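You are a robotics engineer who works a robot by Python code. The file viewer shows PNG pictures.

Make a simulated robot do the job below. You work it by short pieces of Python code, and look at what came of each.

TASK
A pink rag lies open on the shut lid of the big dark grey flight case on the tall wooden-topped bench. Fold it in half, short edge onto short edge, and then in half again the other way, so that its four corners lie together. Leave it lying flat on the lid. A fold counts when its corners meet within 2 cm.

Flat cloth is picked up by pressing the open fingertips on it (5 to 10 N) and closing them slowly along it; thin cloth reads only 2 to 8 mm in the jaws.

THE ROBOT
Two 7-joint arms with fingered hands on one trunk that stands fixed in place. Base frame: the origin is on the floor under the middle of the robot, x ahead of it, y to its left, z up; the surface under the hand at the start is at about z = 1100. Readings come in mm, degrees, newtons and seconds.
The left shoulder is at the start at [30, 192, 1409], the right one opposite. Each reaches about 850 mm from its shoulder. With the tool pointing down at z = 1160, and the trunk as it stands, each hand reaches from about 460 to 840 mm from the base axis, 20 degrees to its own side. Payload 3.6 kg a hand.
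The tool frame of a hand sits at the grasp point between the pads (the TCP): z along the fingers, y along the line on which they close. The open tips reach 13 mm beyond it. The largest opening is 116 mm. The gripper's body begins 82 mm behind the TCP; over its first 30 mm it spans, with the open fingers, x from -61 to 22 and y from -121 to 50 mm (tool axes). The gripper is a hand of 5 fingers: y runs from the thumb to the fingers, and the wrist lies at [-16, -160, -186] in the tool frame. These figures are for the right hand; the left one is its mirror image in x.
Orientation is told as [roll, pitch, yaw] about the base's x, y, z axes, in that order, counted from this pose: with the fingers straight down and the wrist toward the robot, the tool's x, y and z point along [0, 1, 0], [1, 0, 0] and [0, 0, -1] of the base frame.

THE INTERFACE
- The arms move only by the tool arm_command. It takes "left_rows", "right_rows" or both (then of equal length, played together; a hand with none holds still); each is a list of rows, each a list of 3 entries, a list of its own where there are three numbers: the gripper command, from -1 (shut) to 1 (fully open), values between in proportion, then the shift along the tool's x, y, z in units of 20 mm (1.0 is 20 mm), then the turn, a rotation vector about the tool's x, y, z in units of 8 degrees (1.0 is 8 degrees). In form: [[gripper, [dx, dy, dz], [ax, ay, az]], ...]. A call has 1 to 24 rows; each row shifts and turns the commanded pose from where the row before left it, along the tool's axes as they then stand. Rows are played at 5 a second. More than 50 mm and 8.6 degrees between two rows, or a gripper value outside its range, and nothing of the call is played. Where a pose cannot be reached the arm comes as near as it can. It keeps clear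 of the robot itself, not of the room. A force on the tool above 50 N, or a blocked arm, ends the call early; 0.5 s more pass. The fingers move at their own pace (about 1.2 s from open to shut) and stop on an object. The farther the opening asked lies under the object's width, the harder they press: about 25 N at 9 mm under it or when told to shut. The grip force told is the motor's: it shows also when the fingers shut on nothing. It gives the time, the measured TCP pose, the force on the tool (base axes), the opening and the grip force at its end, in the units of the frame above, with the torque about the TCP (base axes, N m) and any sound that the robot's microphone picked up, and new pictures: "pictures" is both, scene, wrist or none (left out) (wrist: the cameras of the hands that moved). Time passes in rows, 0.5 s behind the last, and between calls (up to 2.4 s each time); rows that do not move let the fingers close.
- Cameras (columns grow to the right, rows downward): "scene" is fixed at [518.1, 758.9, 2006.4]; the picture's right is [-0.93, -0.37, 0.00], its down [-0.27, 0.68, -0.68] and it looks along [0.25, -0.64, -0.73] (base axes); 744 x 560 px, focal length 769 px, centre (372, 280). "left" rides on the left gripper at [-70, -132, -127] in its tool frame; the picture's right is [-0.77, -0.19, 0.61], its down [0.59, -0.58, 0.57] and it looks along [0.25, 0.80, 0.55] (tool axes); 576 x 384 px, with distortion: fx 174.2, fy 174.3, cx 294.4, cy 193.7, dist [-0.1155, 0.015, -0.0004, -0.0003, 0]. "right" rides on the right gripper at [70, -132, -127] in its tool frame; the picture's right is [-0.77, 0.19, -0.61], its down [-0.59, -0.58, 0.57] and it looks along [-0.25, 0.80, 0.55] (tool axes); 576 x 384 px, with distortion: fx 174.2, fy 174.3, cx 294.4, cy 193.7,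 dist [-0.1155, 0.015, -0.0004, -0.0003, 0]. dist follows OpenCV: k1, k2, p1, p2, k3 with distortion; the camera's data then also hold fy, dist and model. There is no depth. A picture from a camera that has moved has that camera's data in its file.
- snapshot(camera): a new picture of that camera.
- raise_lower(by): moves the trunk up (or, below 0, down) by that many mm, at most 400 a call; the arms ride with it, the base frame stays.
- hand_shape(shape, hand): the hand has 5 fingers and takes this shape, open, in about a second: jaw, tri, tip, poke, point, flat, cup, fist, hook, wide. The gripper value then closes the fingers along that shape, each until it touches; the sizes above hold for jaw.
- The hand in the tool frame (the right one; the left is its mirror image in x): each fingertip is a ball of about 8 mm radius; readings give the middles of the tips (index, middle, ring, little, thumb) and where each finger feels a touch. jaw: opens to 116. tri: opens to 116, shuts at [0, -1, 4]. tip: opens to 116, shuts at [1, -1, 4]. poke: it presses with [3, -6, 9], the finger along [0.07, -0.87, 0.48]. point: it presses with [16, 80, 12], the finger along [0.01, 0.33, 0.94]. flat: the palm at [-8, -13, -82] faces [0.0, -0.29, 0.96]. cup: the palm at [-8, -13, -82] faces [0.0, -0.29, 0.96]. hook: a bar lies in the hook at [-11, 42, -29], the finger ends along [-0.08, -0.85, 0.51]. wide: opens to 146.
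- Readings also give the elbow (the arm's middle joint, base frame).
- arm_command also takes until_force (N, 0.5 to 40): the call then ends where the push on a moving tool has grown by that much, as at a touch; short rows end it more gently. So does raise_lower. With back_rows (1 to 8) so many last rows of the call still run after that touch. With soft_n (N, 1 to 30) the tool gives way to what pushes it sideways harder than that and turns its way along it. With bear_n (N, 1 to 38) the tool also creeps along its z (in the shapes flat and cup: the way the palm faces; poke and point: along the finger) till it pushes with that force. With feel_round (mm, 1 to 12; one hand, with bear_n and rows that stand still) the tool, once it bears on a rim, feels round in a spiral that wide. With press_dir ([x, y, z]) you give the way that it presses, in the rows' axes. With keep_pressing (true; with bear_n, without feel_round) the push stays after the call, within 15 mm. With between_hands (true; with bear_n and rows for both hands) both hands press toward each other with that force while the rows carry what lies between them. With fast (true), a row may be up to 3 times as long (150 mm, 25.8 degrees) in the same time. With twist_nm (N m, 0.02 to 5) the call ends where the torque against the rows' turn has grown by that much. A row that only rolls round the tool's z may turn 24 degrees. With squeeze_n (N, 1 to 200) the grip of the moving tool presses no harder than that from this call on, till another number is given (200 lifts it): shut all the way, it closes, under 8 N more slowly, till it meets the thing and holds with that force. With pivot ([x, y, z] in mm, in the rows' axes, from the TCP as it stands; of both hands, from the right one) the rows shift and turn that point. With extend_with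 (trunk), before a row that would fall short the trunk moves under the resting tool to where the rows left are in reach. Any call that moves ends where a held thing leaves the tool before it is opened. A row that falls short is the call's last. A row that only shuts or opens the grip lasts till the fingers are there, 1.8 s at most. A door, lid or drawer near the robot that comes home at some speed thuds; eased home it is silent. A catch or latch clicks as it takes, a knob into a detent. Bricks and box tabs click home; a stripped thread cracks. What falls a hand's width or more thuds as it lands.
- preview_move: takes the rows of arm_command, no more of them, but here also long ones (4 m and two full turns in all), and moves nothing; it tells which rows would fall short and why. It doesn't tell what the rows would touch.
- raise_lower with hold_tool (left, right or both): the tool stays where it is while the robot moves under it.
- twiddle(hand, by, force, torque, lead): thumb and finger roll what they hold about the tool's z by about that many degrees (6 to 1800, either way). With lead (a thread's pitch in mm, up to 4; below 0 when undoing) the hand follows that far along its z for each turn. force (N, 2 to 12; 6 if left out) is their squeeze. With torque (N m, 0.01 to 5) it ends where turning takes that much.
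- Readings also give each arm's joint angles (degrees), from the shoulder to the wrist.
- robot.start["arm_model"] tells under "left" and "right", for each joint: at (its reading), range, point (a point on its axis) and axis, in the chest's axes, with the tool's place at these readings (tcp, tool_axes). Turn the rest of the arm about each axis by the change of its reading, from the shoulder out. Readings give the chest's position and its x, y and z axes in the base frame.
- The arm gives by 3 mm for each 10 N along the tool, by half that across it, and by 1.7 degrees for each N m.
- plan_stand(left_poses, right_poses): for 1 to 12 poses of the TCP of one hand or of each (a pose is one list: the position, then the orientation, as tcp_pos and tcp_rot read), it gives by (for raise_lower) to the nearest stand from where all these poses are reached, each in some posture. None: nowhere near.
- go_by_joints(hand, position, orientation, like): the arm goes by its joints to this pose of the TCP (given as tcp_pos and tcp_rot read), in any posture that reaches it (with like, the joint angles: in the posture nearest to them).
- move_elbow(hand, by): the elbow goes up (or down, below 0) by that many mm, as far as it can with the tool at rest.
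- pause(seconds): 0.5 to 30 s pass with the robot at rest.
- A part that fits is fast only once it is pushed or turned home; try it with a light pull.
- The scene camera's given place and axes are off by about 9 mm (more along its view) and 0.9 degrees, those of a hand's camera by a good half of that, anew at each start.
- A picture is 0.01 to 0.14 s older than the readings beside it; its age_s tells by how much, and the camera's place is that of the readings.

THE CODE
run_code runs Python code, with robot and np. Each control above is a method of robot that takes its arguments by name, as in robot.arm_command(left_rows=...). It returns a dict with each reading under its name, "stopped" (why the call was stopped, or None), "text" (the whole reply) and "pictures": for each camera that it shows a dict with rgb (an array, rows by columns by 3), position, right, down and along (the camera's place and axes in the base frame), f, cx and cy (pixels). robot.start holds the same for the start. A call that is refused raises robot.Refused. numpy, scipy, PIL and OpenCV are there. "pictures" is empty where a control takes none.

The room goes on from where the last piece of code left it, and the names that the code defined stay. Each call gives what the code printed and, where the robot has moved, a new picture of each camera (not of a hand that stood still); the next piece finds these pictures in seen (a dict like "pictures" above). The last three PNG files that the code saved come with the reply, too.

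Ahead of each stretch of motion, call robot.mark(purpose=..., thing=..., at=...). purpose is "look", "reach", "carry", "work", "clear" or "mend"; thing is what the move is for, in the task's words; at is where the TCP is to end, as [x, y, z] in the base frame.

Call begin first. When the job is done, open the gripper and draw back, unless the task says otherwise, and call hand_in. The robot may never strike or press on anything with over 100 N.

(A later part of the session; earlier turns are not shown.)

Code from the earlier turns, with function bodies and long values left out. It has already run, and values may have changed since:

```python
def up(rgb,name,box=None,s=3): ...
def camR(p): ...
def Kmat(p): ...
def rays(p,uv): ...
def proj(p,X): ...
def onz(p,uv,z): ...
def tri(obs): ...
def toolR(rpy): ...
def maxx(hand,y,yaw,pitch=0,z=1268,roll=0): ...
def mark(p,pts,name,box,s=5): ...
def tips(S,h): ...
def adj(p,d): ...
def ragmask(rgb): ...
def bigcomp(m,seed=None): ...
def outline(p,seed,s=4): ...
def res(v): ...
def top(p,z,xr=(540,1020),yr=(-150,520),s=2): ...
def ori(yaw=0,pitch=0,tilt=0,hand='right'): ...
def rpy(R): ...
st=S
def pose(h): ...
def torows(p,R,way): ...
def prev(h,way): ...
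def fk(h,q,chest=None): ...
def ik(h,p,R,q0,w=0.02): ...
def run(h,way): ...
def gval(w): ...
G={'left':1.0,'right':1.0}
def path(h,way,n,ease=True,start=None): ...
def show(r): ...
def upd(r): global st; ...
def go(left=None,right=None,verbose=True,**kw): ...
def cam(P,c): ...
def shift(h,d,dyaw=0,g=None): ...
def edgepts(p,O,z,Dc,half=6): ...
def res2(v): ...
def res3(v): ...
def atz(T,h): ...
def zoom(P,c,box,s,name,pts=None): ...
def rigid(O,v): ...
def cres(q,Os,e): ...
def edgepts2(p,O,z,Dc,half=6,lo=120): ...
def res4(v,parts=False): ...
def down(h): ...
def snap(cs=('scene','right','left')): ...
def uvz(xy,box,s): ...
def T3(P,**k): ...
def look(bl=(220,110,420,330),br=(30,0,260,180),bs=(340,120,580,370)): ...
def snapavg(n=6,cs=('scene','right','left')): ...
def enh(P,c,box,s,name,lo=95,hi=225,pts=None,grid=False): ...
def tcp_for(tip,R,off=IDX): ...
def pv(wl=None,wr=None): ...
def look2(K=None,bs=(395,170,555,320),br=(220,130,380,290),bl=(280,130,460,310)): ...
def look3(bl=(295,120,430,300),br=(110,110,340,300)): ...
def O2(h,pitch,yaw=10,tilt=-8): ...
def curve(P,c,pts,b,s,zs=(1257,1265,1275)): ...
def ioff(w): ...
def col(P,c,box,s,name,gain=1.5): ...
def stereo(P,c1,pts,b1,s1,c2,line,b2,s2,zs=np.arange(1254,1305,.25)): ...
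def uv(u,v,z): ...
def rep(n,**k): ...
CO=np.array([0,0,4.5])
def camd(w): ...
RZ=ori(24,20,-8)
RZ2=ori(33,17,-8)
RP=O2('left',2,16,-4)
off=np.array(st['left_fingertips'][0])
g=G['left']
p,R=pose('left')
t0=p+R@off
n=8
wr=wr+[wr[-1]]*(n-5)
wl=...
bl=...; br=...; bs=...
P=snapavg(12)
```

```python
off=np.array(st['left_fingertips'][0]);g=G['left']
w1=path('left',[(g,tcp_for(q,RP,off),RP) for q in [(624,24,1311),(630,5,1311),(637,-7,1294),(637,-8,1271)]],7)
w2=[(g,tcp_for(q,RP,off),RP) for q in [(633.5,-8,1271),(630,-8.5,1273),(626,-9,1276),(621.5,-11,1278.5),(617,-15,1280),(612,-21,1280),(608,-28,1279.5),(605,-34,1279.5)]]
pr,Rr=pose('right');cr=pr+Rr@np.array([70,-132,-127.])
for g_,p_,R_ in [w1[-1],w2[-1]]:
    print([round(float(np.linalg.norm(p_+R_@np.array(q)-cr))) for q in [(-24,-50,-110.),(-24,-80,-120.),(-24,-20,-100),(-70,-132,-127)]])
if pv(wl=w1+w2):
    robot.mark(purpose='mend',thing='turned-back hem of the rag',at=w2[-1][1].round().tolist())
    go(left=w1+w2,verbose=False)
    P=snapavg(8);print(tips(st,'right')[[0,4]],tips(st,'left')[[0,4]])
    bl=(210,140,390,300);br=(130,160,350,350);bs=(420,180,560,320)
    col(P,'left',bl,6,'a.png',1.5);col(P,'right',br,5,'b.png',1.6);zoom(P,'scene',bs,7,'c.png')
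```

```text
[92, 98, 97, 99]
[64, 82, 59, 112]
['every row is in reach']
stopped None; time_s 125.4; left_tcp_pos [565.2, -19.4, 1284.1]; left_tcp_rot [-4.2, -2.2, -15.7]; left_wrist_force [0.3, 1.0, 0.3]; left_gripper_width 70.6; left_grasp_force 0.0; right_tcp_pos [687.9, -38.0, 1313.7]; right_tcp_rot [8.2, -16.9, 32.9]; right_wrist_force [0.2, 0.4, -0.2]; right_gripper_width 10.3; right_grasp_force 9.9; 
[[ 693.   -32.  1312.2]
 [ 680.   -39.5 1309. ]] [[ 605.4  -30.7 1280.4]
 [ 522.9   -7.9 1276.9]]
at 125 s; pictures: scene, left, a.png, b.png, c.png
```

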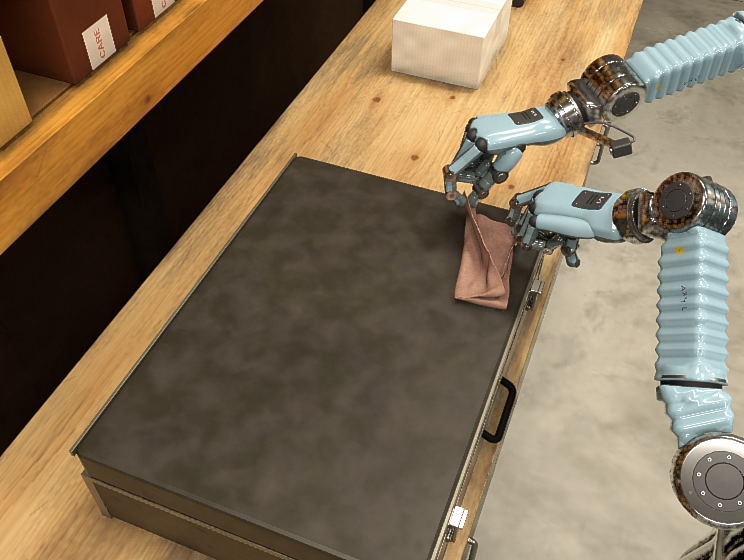

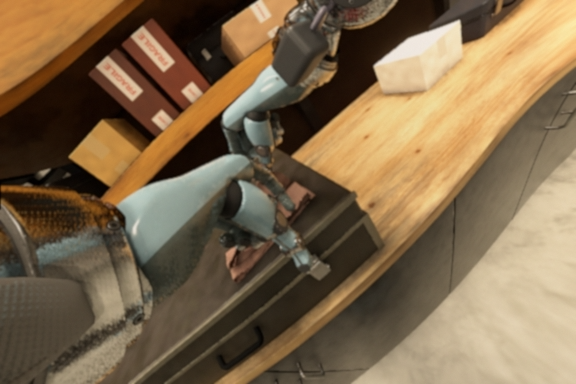

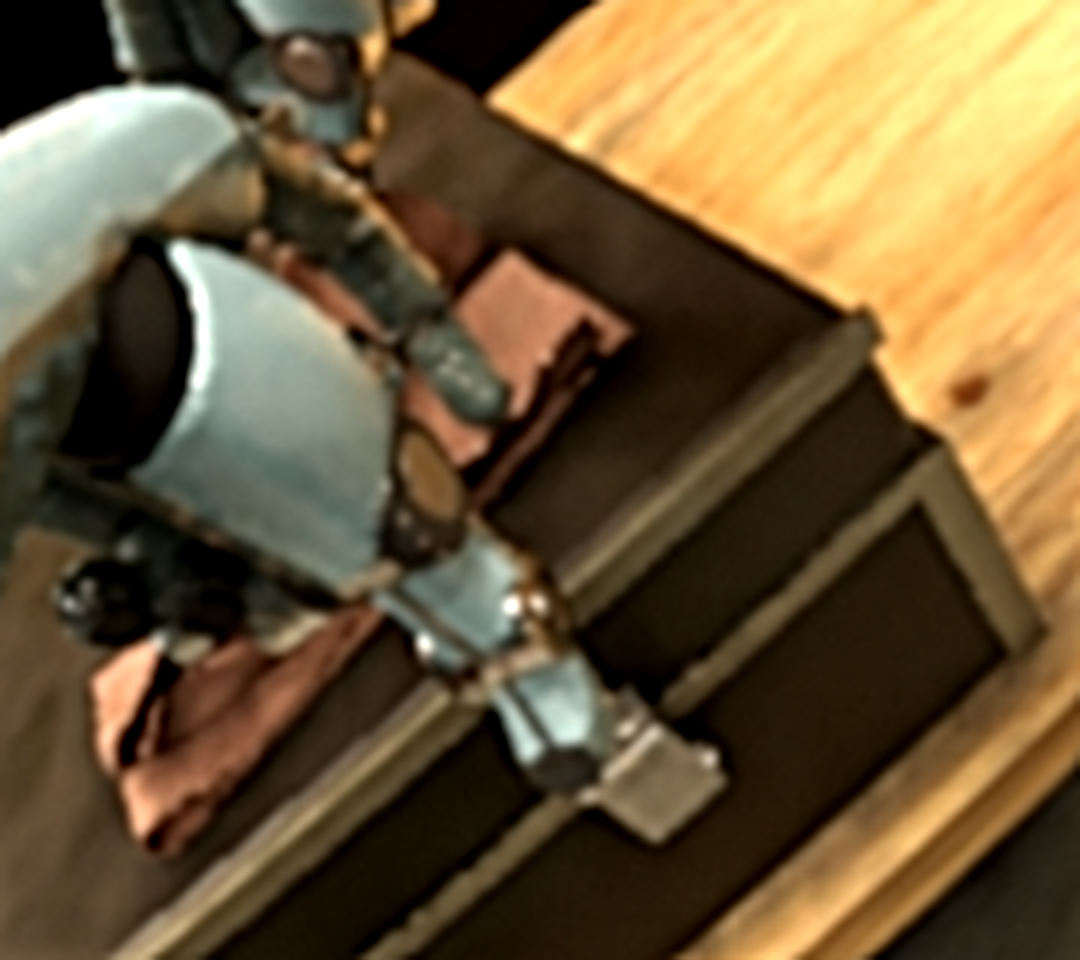

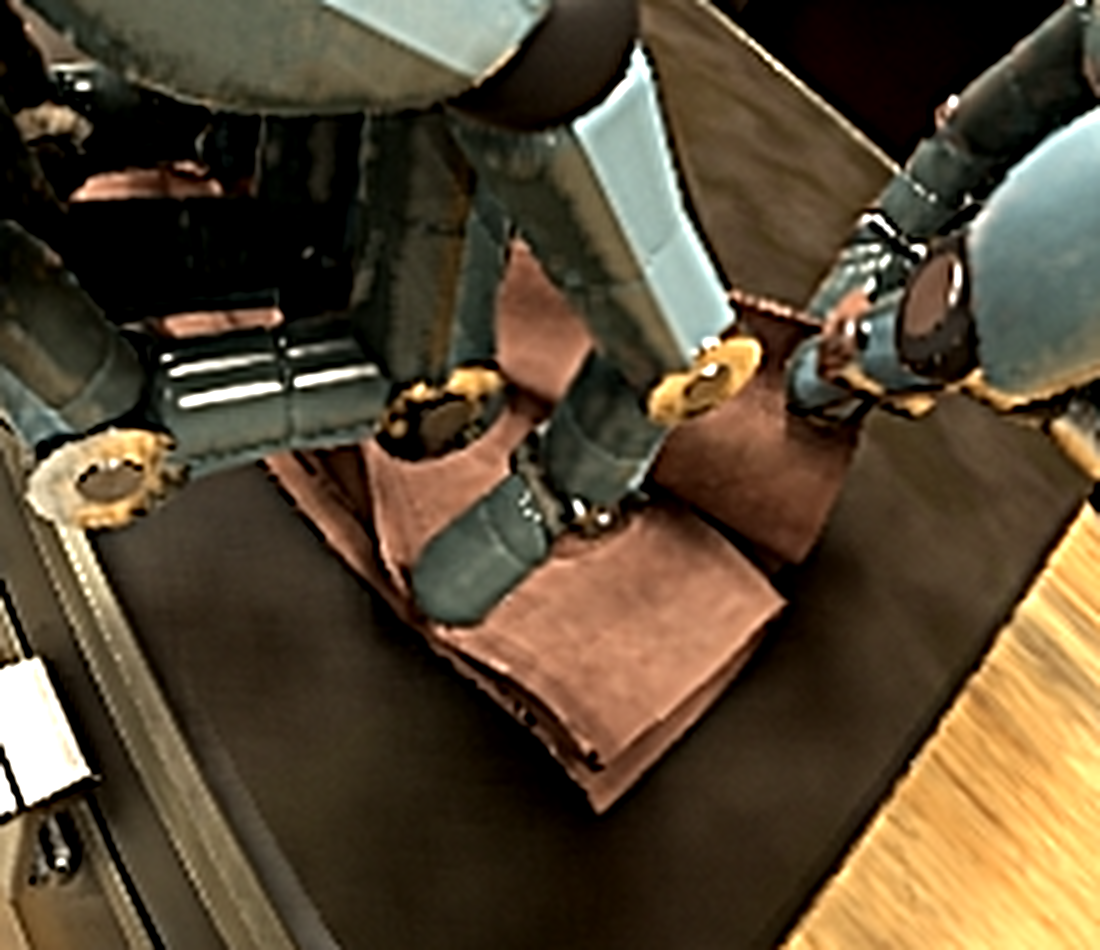

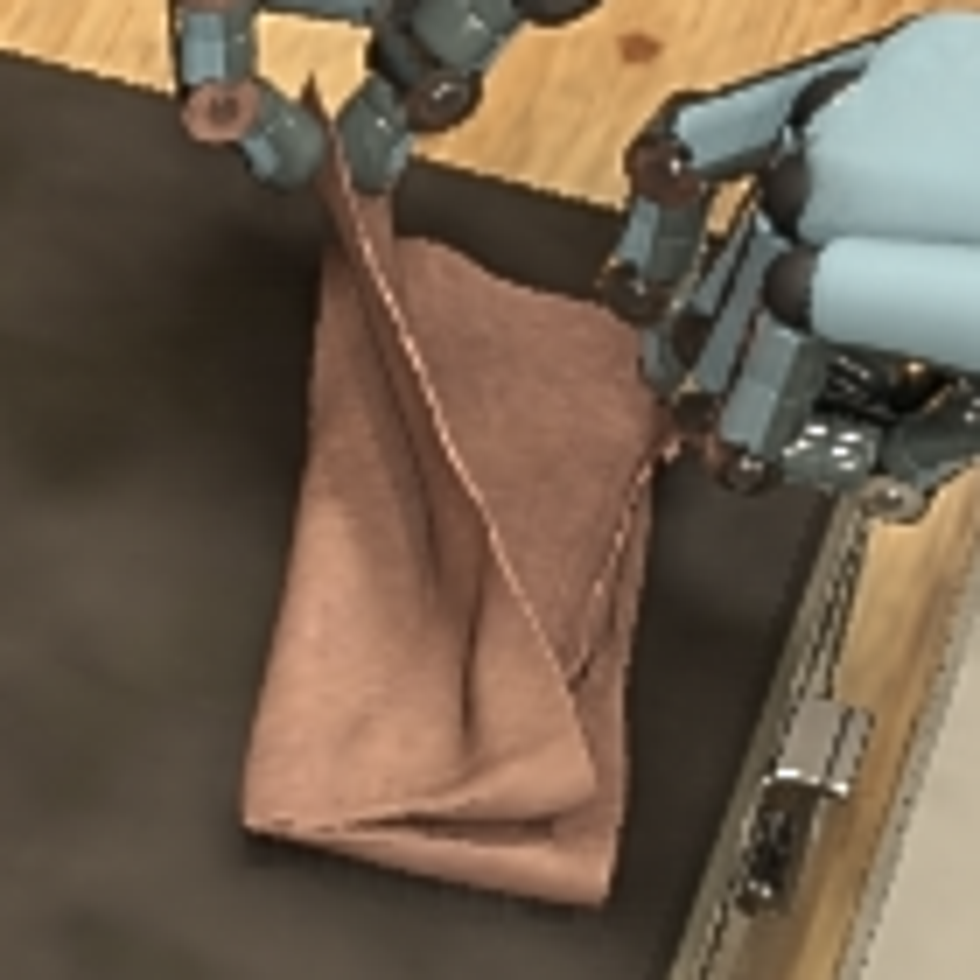

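```python
rep('inner corner',left=((585,322),bl,6),right=((595,765),br,5))
rep('near corner',left=((636,332),bl,6),right=((600,812),br,5))
rep('inner fold',left=((512,252),bl,6),right=((787,602),br,5))
rep('left index',left=((476,392),bl,6),right=((455,583),br,5))
curve(P,'scene',[(650,460),(625,520),(600,600),(575,680)],bs,7,zs=(1275,1280,1285))
curve(P,'right',[(365,450),(382,540),(430,630),(490,670),(540,710)],br,5,zs=(1272,1277,1282))
RQ=O2('left',16,5,-7)
Rm=O2('left',9,11,-5)
way=[(gval(54),tcp_for((583,-20,1287),Rm,CO),Rm),(gval(34),tcp_for((603,-18,1286),RQ,CO),RQ),(gval(30),tcp_for((608,-18,1277.5),RQ,CO),RQ)]
w=path('left',way,6)
w+=[(gval(18),tcp_for((608.5,-18,1276),RQ,CO),RQ),(gval(6),tcp_for((609,-18,1275),RQ,CO),RQ),(-1,tcp_for((609,-18,1275),RQ,CO),RQ)]
w2=[(-1,tcp_for(q,RQ,CO),RQ) for q in [(610,-18,1279),(614,-17.5,1283),(619,-17,1284),(623,-16.5,1282),(625,-16,1278)]]
for g_,p_,R_ in w+w2:
    ww=(g_+1)*58;print(p_+R_@ioff(ww),p_+R_@np.array([0,-ww/2-8.5,4.5]),[round(float(np.linalg.norm(p_+R_@np.array(q)-cr))) for q in [(-24,-50,-110.),(-24,-80,-120.),(-24,-20,-100),(-70,-132,-127)]])
ok=pv(wl=w+w2)
```

```text
inner corner [ 615.2  -63.8 1270.5] 0.9 u,v 569.5 -240.6
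near corner [ 619.8  -70.7 1255.4] 1.9 u,v 571.9 -248.5
inner fold [ 676.4  -64.2 1264.4] 1.5 u,v 627.9 -258.9
left index [ 603.9  -33.4 1284.8] 0.0 u,v 567.6 -208.3
scene (650, 460) [array([ 607.8,   -8.5, 1275. ]), array([ 607.1,   -3.3, 1280. ]), array([ 606.5,    2. , 1285. ])]
scene (625, 520) [array([ 608. ,    9.9, 1275. ]), array([ 607.4,   15. , 1280. ]), array([ 606.7,   20.1, 1285. ])]
scene (600, 600) [array([ 606.9,   33.2, 1275. ]), array([ 606.3,   38.1, 1280. ]), array([ 605.6,   43.1, 1285. ])]
scene (575, 680) [array([ 605.8,   55.8, 1275. ]), array([ 605.1,   60.6, 1280. ]), array([ 604.5,   65.5, 1285. ])]
right (365, 450) [array([ 612. ,    0.6, 1272. ]), array([ 608.7,   -2.4, 1277. ]), array([ 605.4,   -5.5, 1282. ])]
right (382, 540) [array([ 605.8,  -16.6, 1272. ]), array([ 602.7,  -18.9, 1277. ]), array([ 599.7,  -21.3, 1282. ])]
right (430, 630) [array([ 604.3,  -33.7, 1272. ]), array([ 601.3,  -35.4, 1277. ]), array([ 598.4,  -37.1, 1282. ])]
right (490, 670) [array([ 608.8,  -43.8, 1272. ]), array([ 605.7,  -45.1, 1277. ]), array([ 602.5,  -46.4, 1282. ])]
right (540, 710) [array([ 611.8,  -53.1, 1272. ]), array([ 608.6,  -54.1, 1277. ]), array([ 605.3,  -55. , 1282. ])]
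[ 610.1  -30.1 1285.6] [ 530.3   -9.6 1279.7] [66, 84, 62, 111]
[ 614.3  -28.1 1290.6] [ 540.6  -11.8 1281.5] [66, 82, 63, 108]
[ 618.8  -25.8 1292.9] [ 552.8  -14.  1281.1] [65, 80, 65, 103]
[ 622.7  -22.6 1293.5] [ 565.1  -14.9 1280.1] [66, 78, 68, 99]
[ 626.6  -20.4 1293.2] [ 576.6  -15.7 1279.1] [67, 77, 71, 95]
[ 630.5  -20.  1284. ] [ 585.5  -16.  1271. ] [71, 78, 77, 92]
[ 625.3  -19.5 1280.8] [ 591.7  -16.5 1271.2] [71, 78, 78, 92]
[ 620.   -19.  1278.2] [ 598.   -17.  1271.8] [72, 78, 79, 92]
[ 617.1  -18.7 1277.3] [ 600.9  -17.3 1272.7] [72, 78, 79, 92]
[ 618.1  -18.7 1281.3] [ 601.9  -17.3 1276.7] [70, 77, 78, 90]
[ 622.1  -18.2 1285.3] [ 605.9  -16.8 1280.7] [70, 75, 79, 85]
[ 627.1  -17.7 1286.3] [ 610.9  -16.3 1281.7] [71, 74, 82, 81]
[ 631.1  -17.2 1284.3] [ 614.9  -15.8 1279.7] [73, 74, 85, 78]
[ 633.1  -16.7 1280.3] [ 616.9  -15.3 1275.7] [76, 76, 88, 78]
['every row is in reach']
at 125 s; pictures: scene
```

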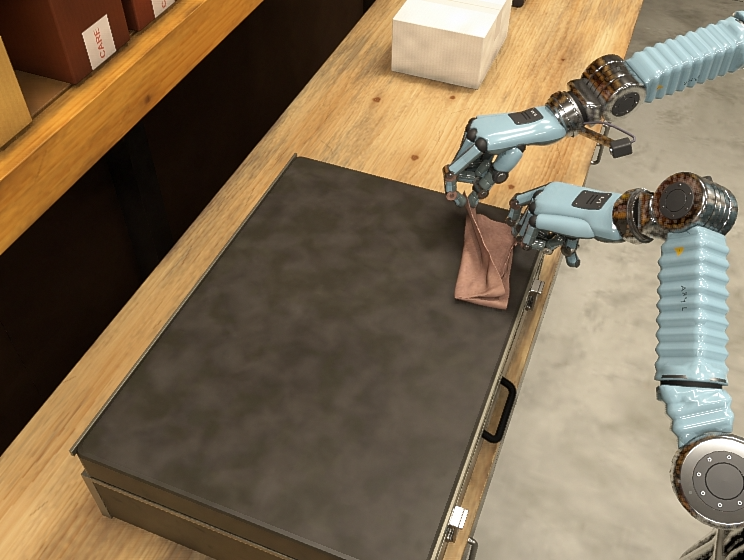

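```python
robot.mark(purpose='mend',thing='inner edge of the rag',at=w2[-1][1].round().tolist())
go(left=w+[w[-1]]+w2,verbose=False)
P=snapavg(8);print(tips(st,'right')[[0,4]],tips(st,'left')[[0,4]])
bl=(210,160,390,320);br=(130,160,350,350);bs=(420,180,560,320)
col(P,'left',bl,6,'a.png',1.5);col(P,'right',br,5,'b.png',1.6);zoom(P,'scene',bs,7,'c.png')
```

```text
stopped None; time_s 129.9; left_tcp_pos [623.9, -15.6, 1282.9]; left_tcp_rot [-6.9, -16.0, -5.2]; left_wrist_force [0.7, -0.3, 0.2]; left_gripper_width 0.1; left_grasp_force 10.2; right_tcp_pos [687.9, -37.8, 1313.6]; right_tcp_rot [8.2, -16.9, 32.9]; right_wrist_force [0.1, 0.0, -0.1]; right_gripper_width 10.3; right_grasp_force 10.2; 
[[ 693.   -31.8 1312.1]
 [ 680.   -39.3 1308.9]] [[ 625.6  -19.5 1279.4]
 [ 613.7  -16.8 1276.9]]
at 130 s; pictures: scene, left, a.png, b.png, c.png
```

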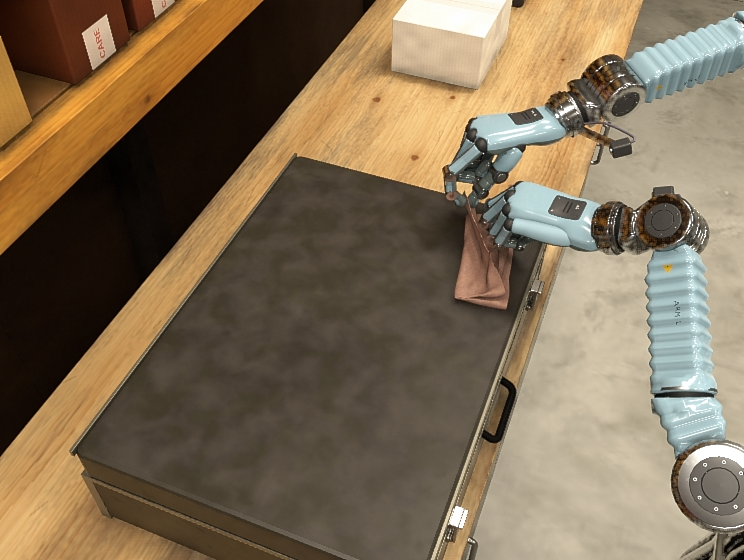

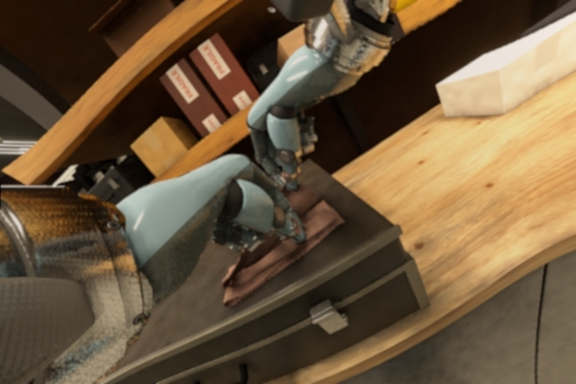

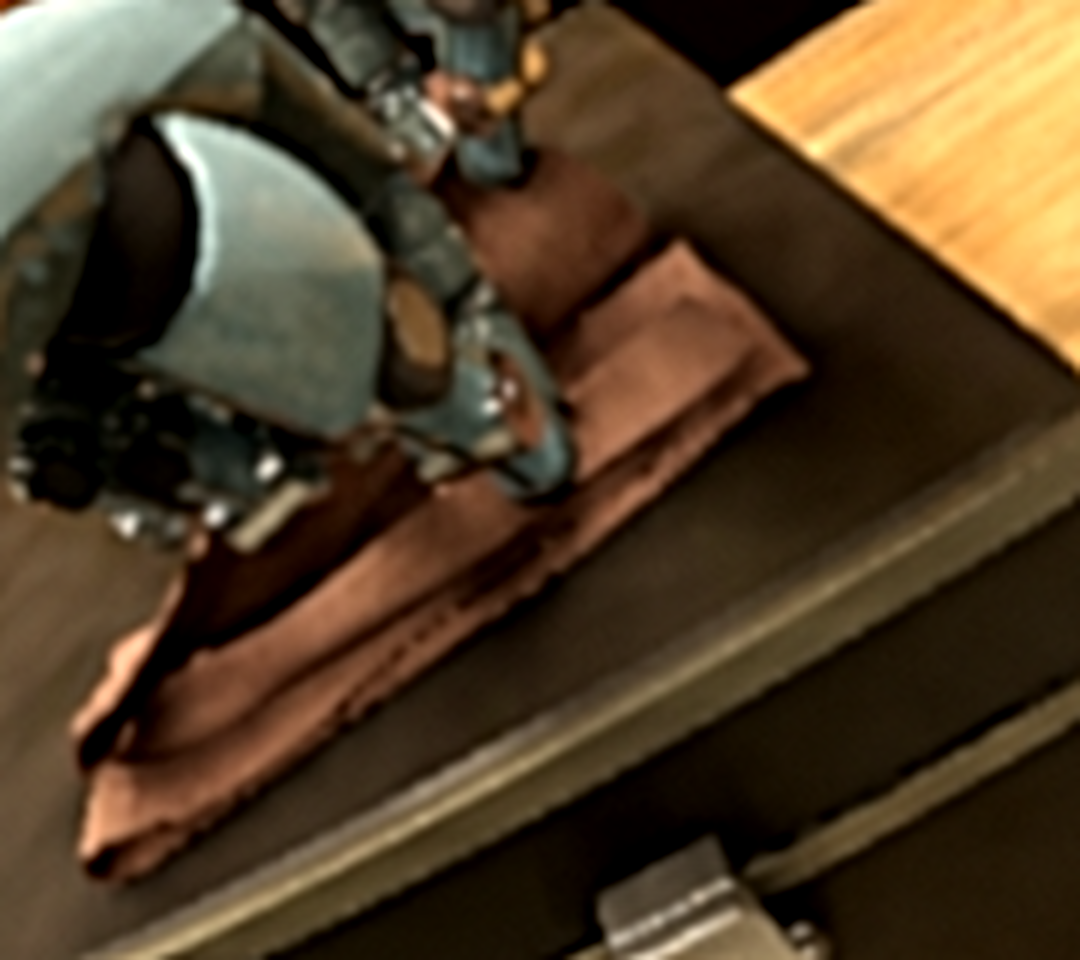

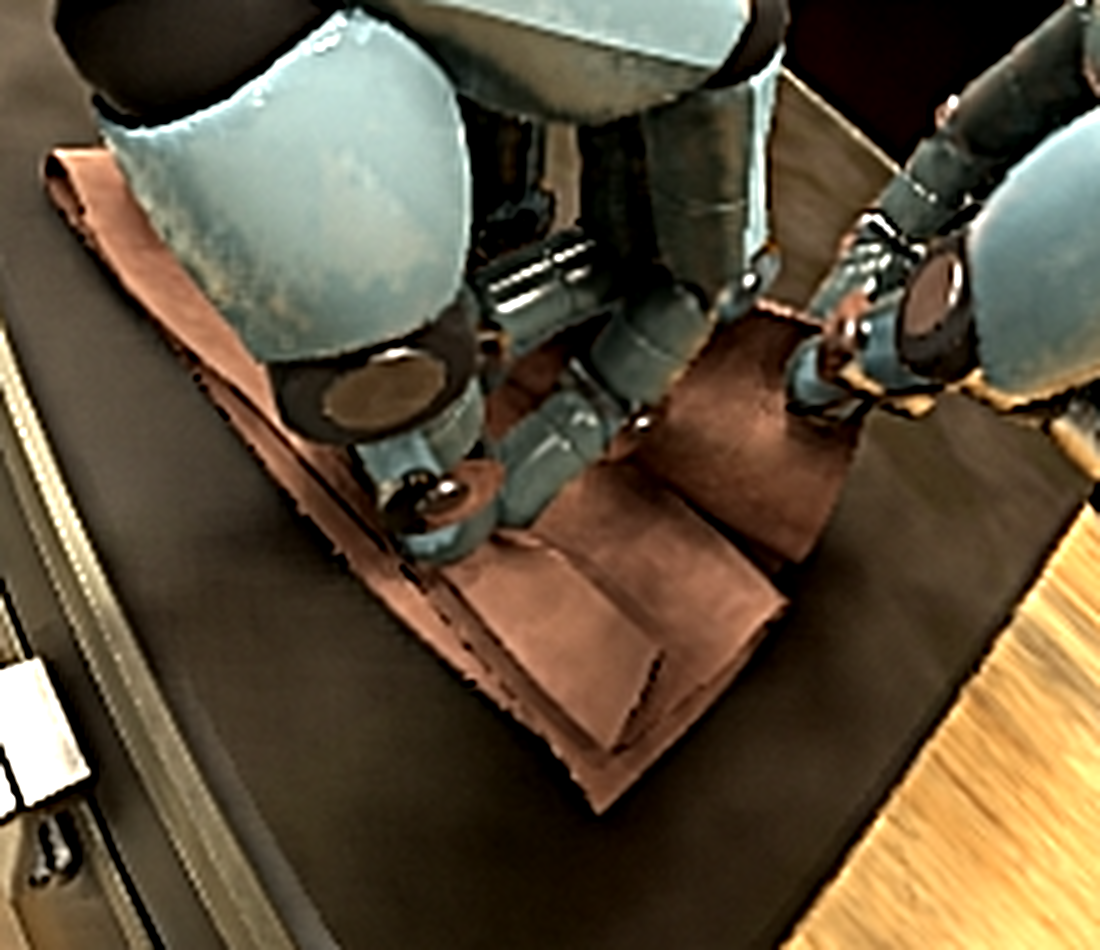

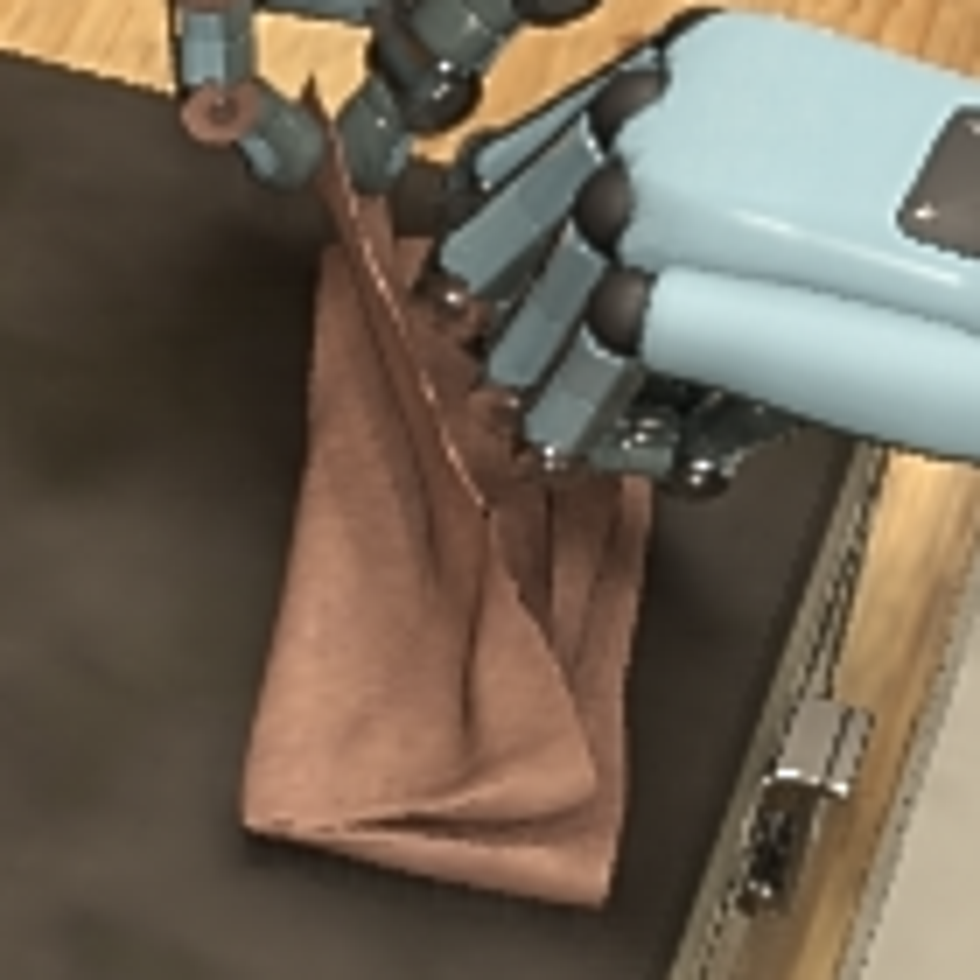

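```python
P=snapavg(12)
print(st['left_fingertips'],st.get('left_touch'))
rep('inner corner',left=((690,297),bl,6),right=((660,652),br,5))
rep('crease end',left=((757,345),bl,6),right=((612,750),br,5))
rep('near corner',left=((810,372),bl,6),right=((600,812),br,5))
rep('inner fold',left=((682,240),bl,6),right=((787,602),br,5))
curve(P,'right',[(300,465),(370,530),(440,575),(520,660),(612,750)],br,5,zs=(1262,1266,1270))
curve(P,'right',[(500,537),(550,548),(600,595),(660,652)],br,5,zs=(1270,1274,1278,1282))
col(P,'right',(185,230,295,330),10,'a.png',1.7);col(P,'left',(265,195,355,265),12,'b.png',1.9)
```

```text
[[-3.2, 1.0, 4.3], [10.2, -18.1, -43.9], [24.9, -28.1, -61.0], [36.5, -27.8, -69.1], [-1.7, -11.3, 3.2]] [[5.3, 15.6, 12.2], None, None, None, None]
inner corner [ 633.   -58.4 1275.8] 1.6 u,v 588.1 -240.7
crease end [ 622.5  -64.5 1264.7] 1.2 u,v 576.3 -243.4
near corner [ 621.2  -70.2 1253.7] 1.4 u,v 573.4 -248.5
inner fold [ 675.   -64.3 1266.2] 1.3 u,v 626.6 -258.6
right (300, 465) [array([ 606.1,    7.8, 1262. ]), array([ 603.9,    5.3, 1266. ]), array([ 601.6,    2.8, 1270. ])]
right (370, 530) [array([ 610.9,   -9.1, 1262. ]), array([ 608.5,  -11. , 1266. ]), array([ 606.1,  -13. , 1270. ])]
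right (440, 575) [array([ 617.4,  -22.1, 1262. ]), array([ 614.8,  -23.7, 1266. ]), array([ 612.2,  -25.3, 1270. ])]
right (520, 660) [array([ 620.7,  -42.2, 1262. ]), array([ 618.1,  -43.2, 1266. ]), array([ 615.4,  -44.2, 1270. ])]
right (612, 750) [array([ 624.7,  -63.3, 1262. ]), array([ 621.9,  -63.7, 1266. ]), array([ 619.1,  -64.1, 1270. ])]
right (500, 537) [array([ 626. ,  -23.6, 1270. ]), array([ 623. ,  -25.2, 1274. ]), array([ 620. ,  -26.9, 1278. ]), array([ 616.9,  -28.5, 1282. ])]
right (550, 548) [array([ 633.2,  -29.6, 1270. ]), array([ 630.,  -31., 1274.]), array([ 626.8,  -32.5, 1278. ]), array([ 623.5,  -34. , 1282. ])]
right (600, 595) [array([ 635.8,  -41.8, 1270. ]), array([ 632.5,  -42.9, 1274. ]), array([ 629.2,  -44. , 1278. ]), array([ 625.8,  -45.1, 1282. ])]
right (660, 652) [array([ 638.5,  -56.2, 1270. ]), array([ 635.1,  -56.8, 1274. ]), array([ 631.7,  -57.5, 1278. ]), array([ 628.3,  -58.1, 1282. ])]
at 130 s; pictures: a.png, b.png
```

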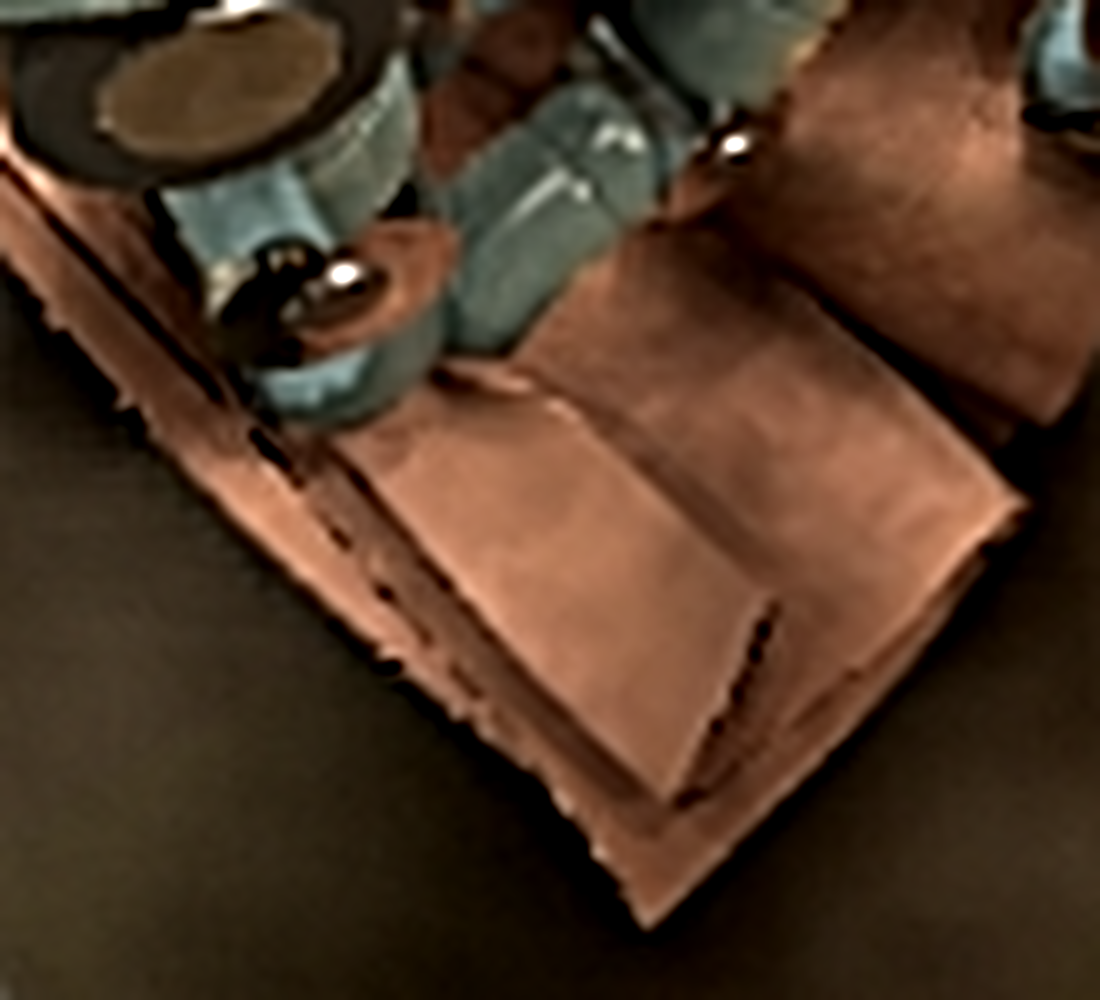

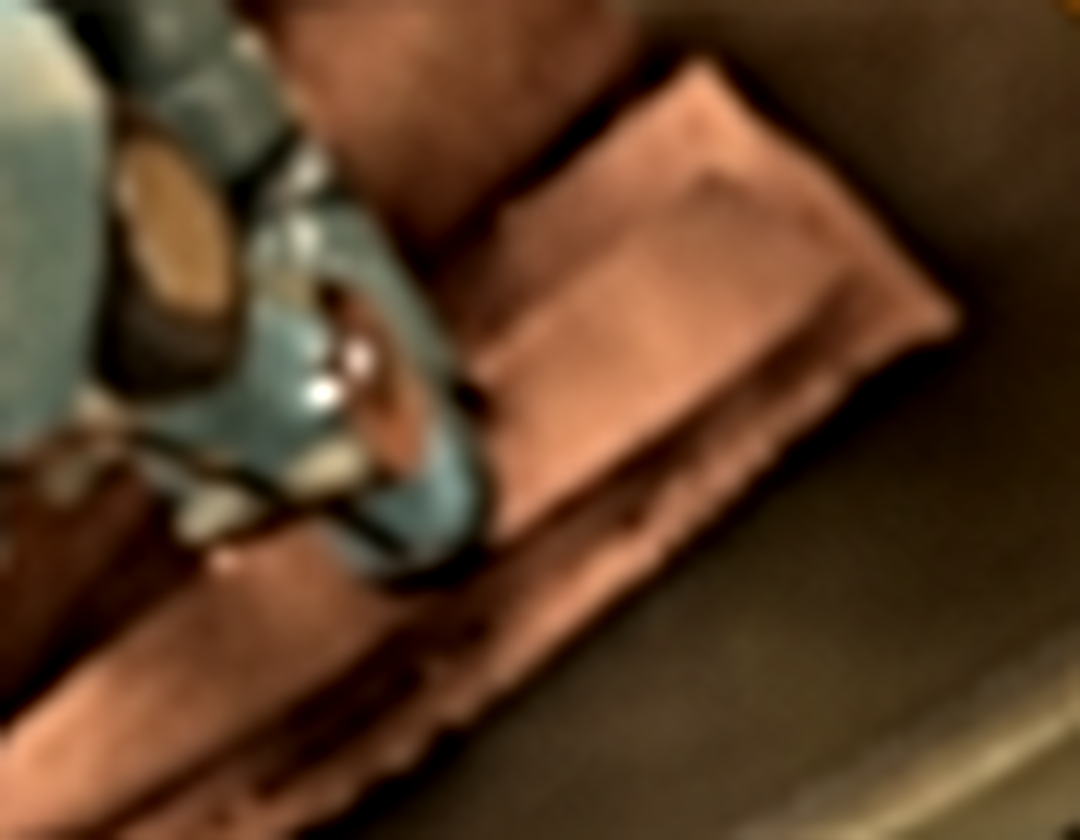

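```python
r=robot.snapshot(camera='right');print(r['text'][:2500])
tl=tips(st,'left')
zoom(P,'right',(195,235,265,295),16,'a.png',[tl[0],tl[4],(tl[0]+tl[4])/2,(tl[0]+tl[4])/2-[0,0,6]])
```

```text
taken
at 130 s; pictures: a.png
```

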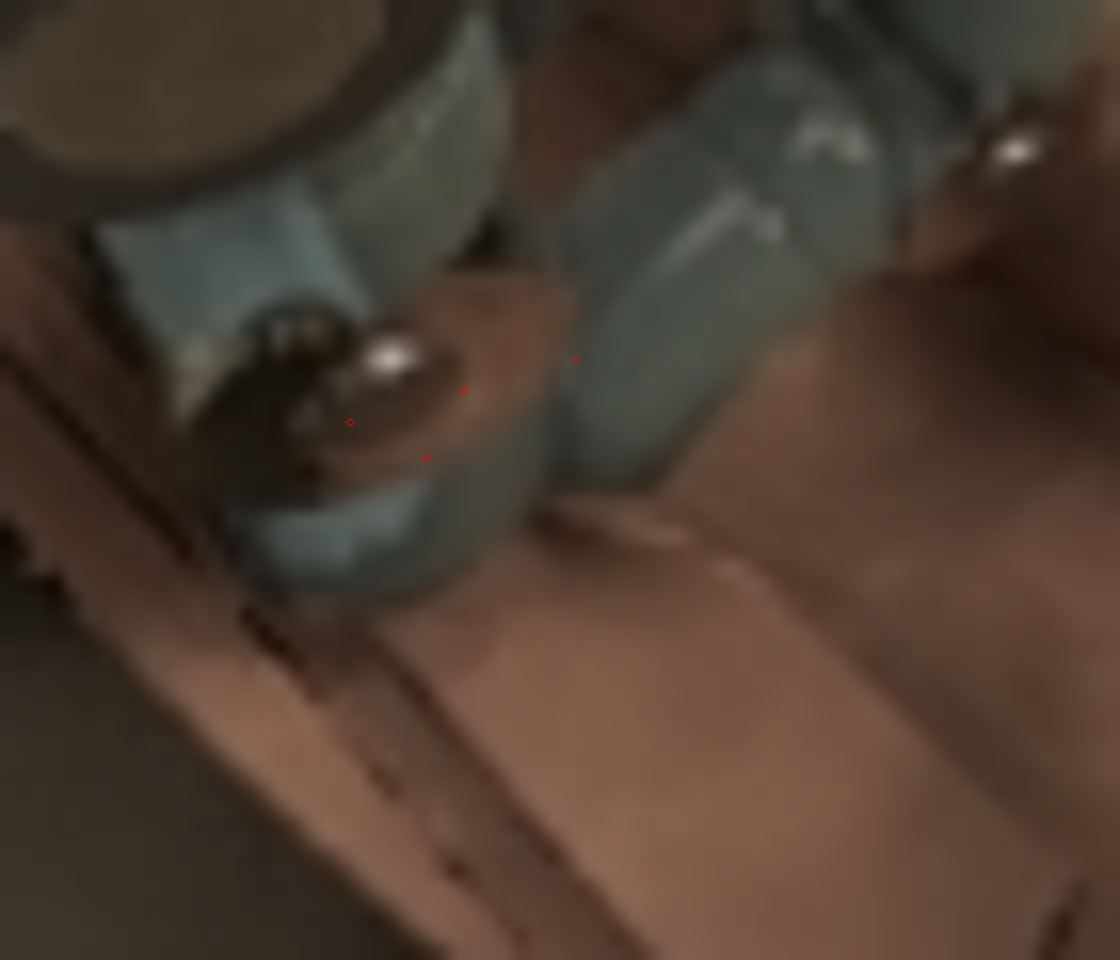

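```python
RQ=O2('left',8,13,-5)
def io(w): return np.array([0,w/2+7.5,4.8])
T=np.array([634,-21,1272.7])
w=[(gval(10),tcp_for((629,-20,1283),O2('left',13,8,-6),io(10)),O2('left',13,8,-6)),
   (gval(22),tcp_for((635,-21,1282),O2('left',10,11,-5.5),io(22)),O2('left',10,11,-5.5)),
   (gval(25),tcp_for((636,-21,1277),RQ,io(25)),RQ),
   (gval(25),tcp_for((635,-21,1273.2),RQ,io(25)),RQ)]
w+=[(gval(x),tcp_for(T,RQ,io(x)),RQ) for x in (21,17,13,9,5)]+[(gval(1),tcp_for(T,RQ,io(1)),RQ)]
for g_,p_,R_ in w:
    ww=(g_+1)*58;print(p_+R_@io(ww),p_+R_@np.array([0,-ww/2-9,4.5]),[round(float(np.linalg.norm(p_+R_@np.array(q)-cr))) for q in [(-24,-50,-110.),(-24,-80,-120.),(-24,-20,-100),(-70,-132,-127)]])
if pv(wl=w):
    robot.mark(purpose='mend',thing='inner edge of the rag',at=w[-1][1].round().tolist())
    go(left=w,verbose=False)
    P=snapavg(8);print(tips(st,'left')[[0,4]])
    bl=(210,160,390,320);br=(130,160,350,350)
    col(P,'left',bl,6,'a.png',1.6);col(P,'right',br,5,'b.png',1.6);zoom(P,'scene',bs,7,'c.png')
```

```text
[ 629.  -20. 1283.] [ 603.4  -16.4 1277.3] [72, 74, 83, 80]
[ 635.  -21. 1282.] [ 597.7  -13.7 1275.6] [75, 77, 86, 79]
[ 636.  -21. 1277.] [ 595.9  -11.7 1271.5] [78, 79, 90, 79]
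[ 635.   -21.  1273.2] [ 594.9  -11.7 1267.7] [79, 80, 90, 81]
[ 634.   -21.  1272.7] [ 597.8  -12.6 1267.8] [79, 80, 91, 80]
[ 634.   -21.  1272.7] [ 601.6  -13.5 1268.3] [79, 79, 91, 78]
[ 634.   -21.  1272.7] [ 605.5  -14.4 1268.9] [80, 79, 92, 76]
[ 634.   -21.  1272.7] [ 609.4  -15.3 1269.4] [80, 78, 93, 74]
[ 634.   -21.  1272.7] [ 613.2  -16.2 1270. ] [80, 78, 94, 72]
[ 634.   -21.  1272.7] [ 617.1  -17.1 1270.6] [81, 78, 95, 70]
['every row is in reach']
stopped None; time_s 132.5; left_tcp_pos [627.3, -21.3, 1274.8]; left_tcp_rot [-5.1, -8.2, -13.1]; left_wrist_force [-0.5, 0.1, -0.6]; left_gripper_width 12.8; left_grasp_force 10.6; right_tcp_pos [687.8, -37.9, 1313.7]; right_tcp_rot [8.2, -16.9, 32.9]; right_wrist_force [0.0, 0.8, 0.7]; right_gripper_width 10.3; right_grasp_force 9.6; 
[[ 635.   -24.  1273.7]
 [ 620.1  -21.4 1270.9]]
at 134 s; pictures: scene, left, a.png, b.png, c.png
```

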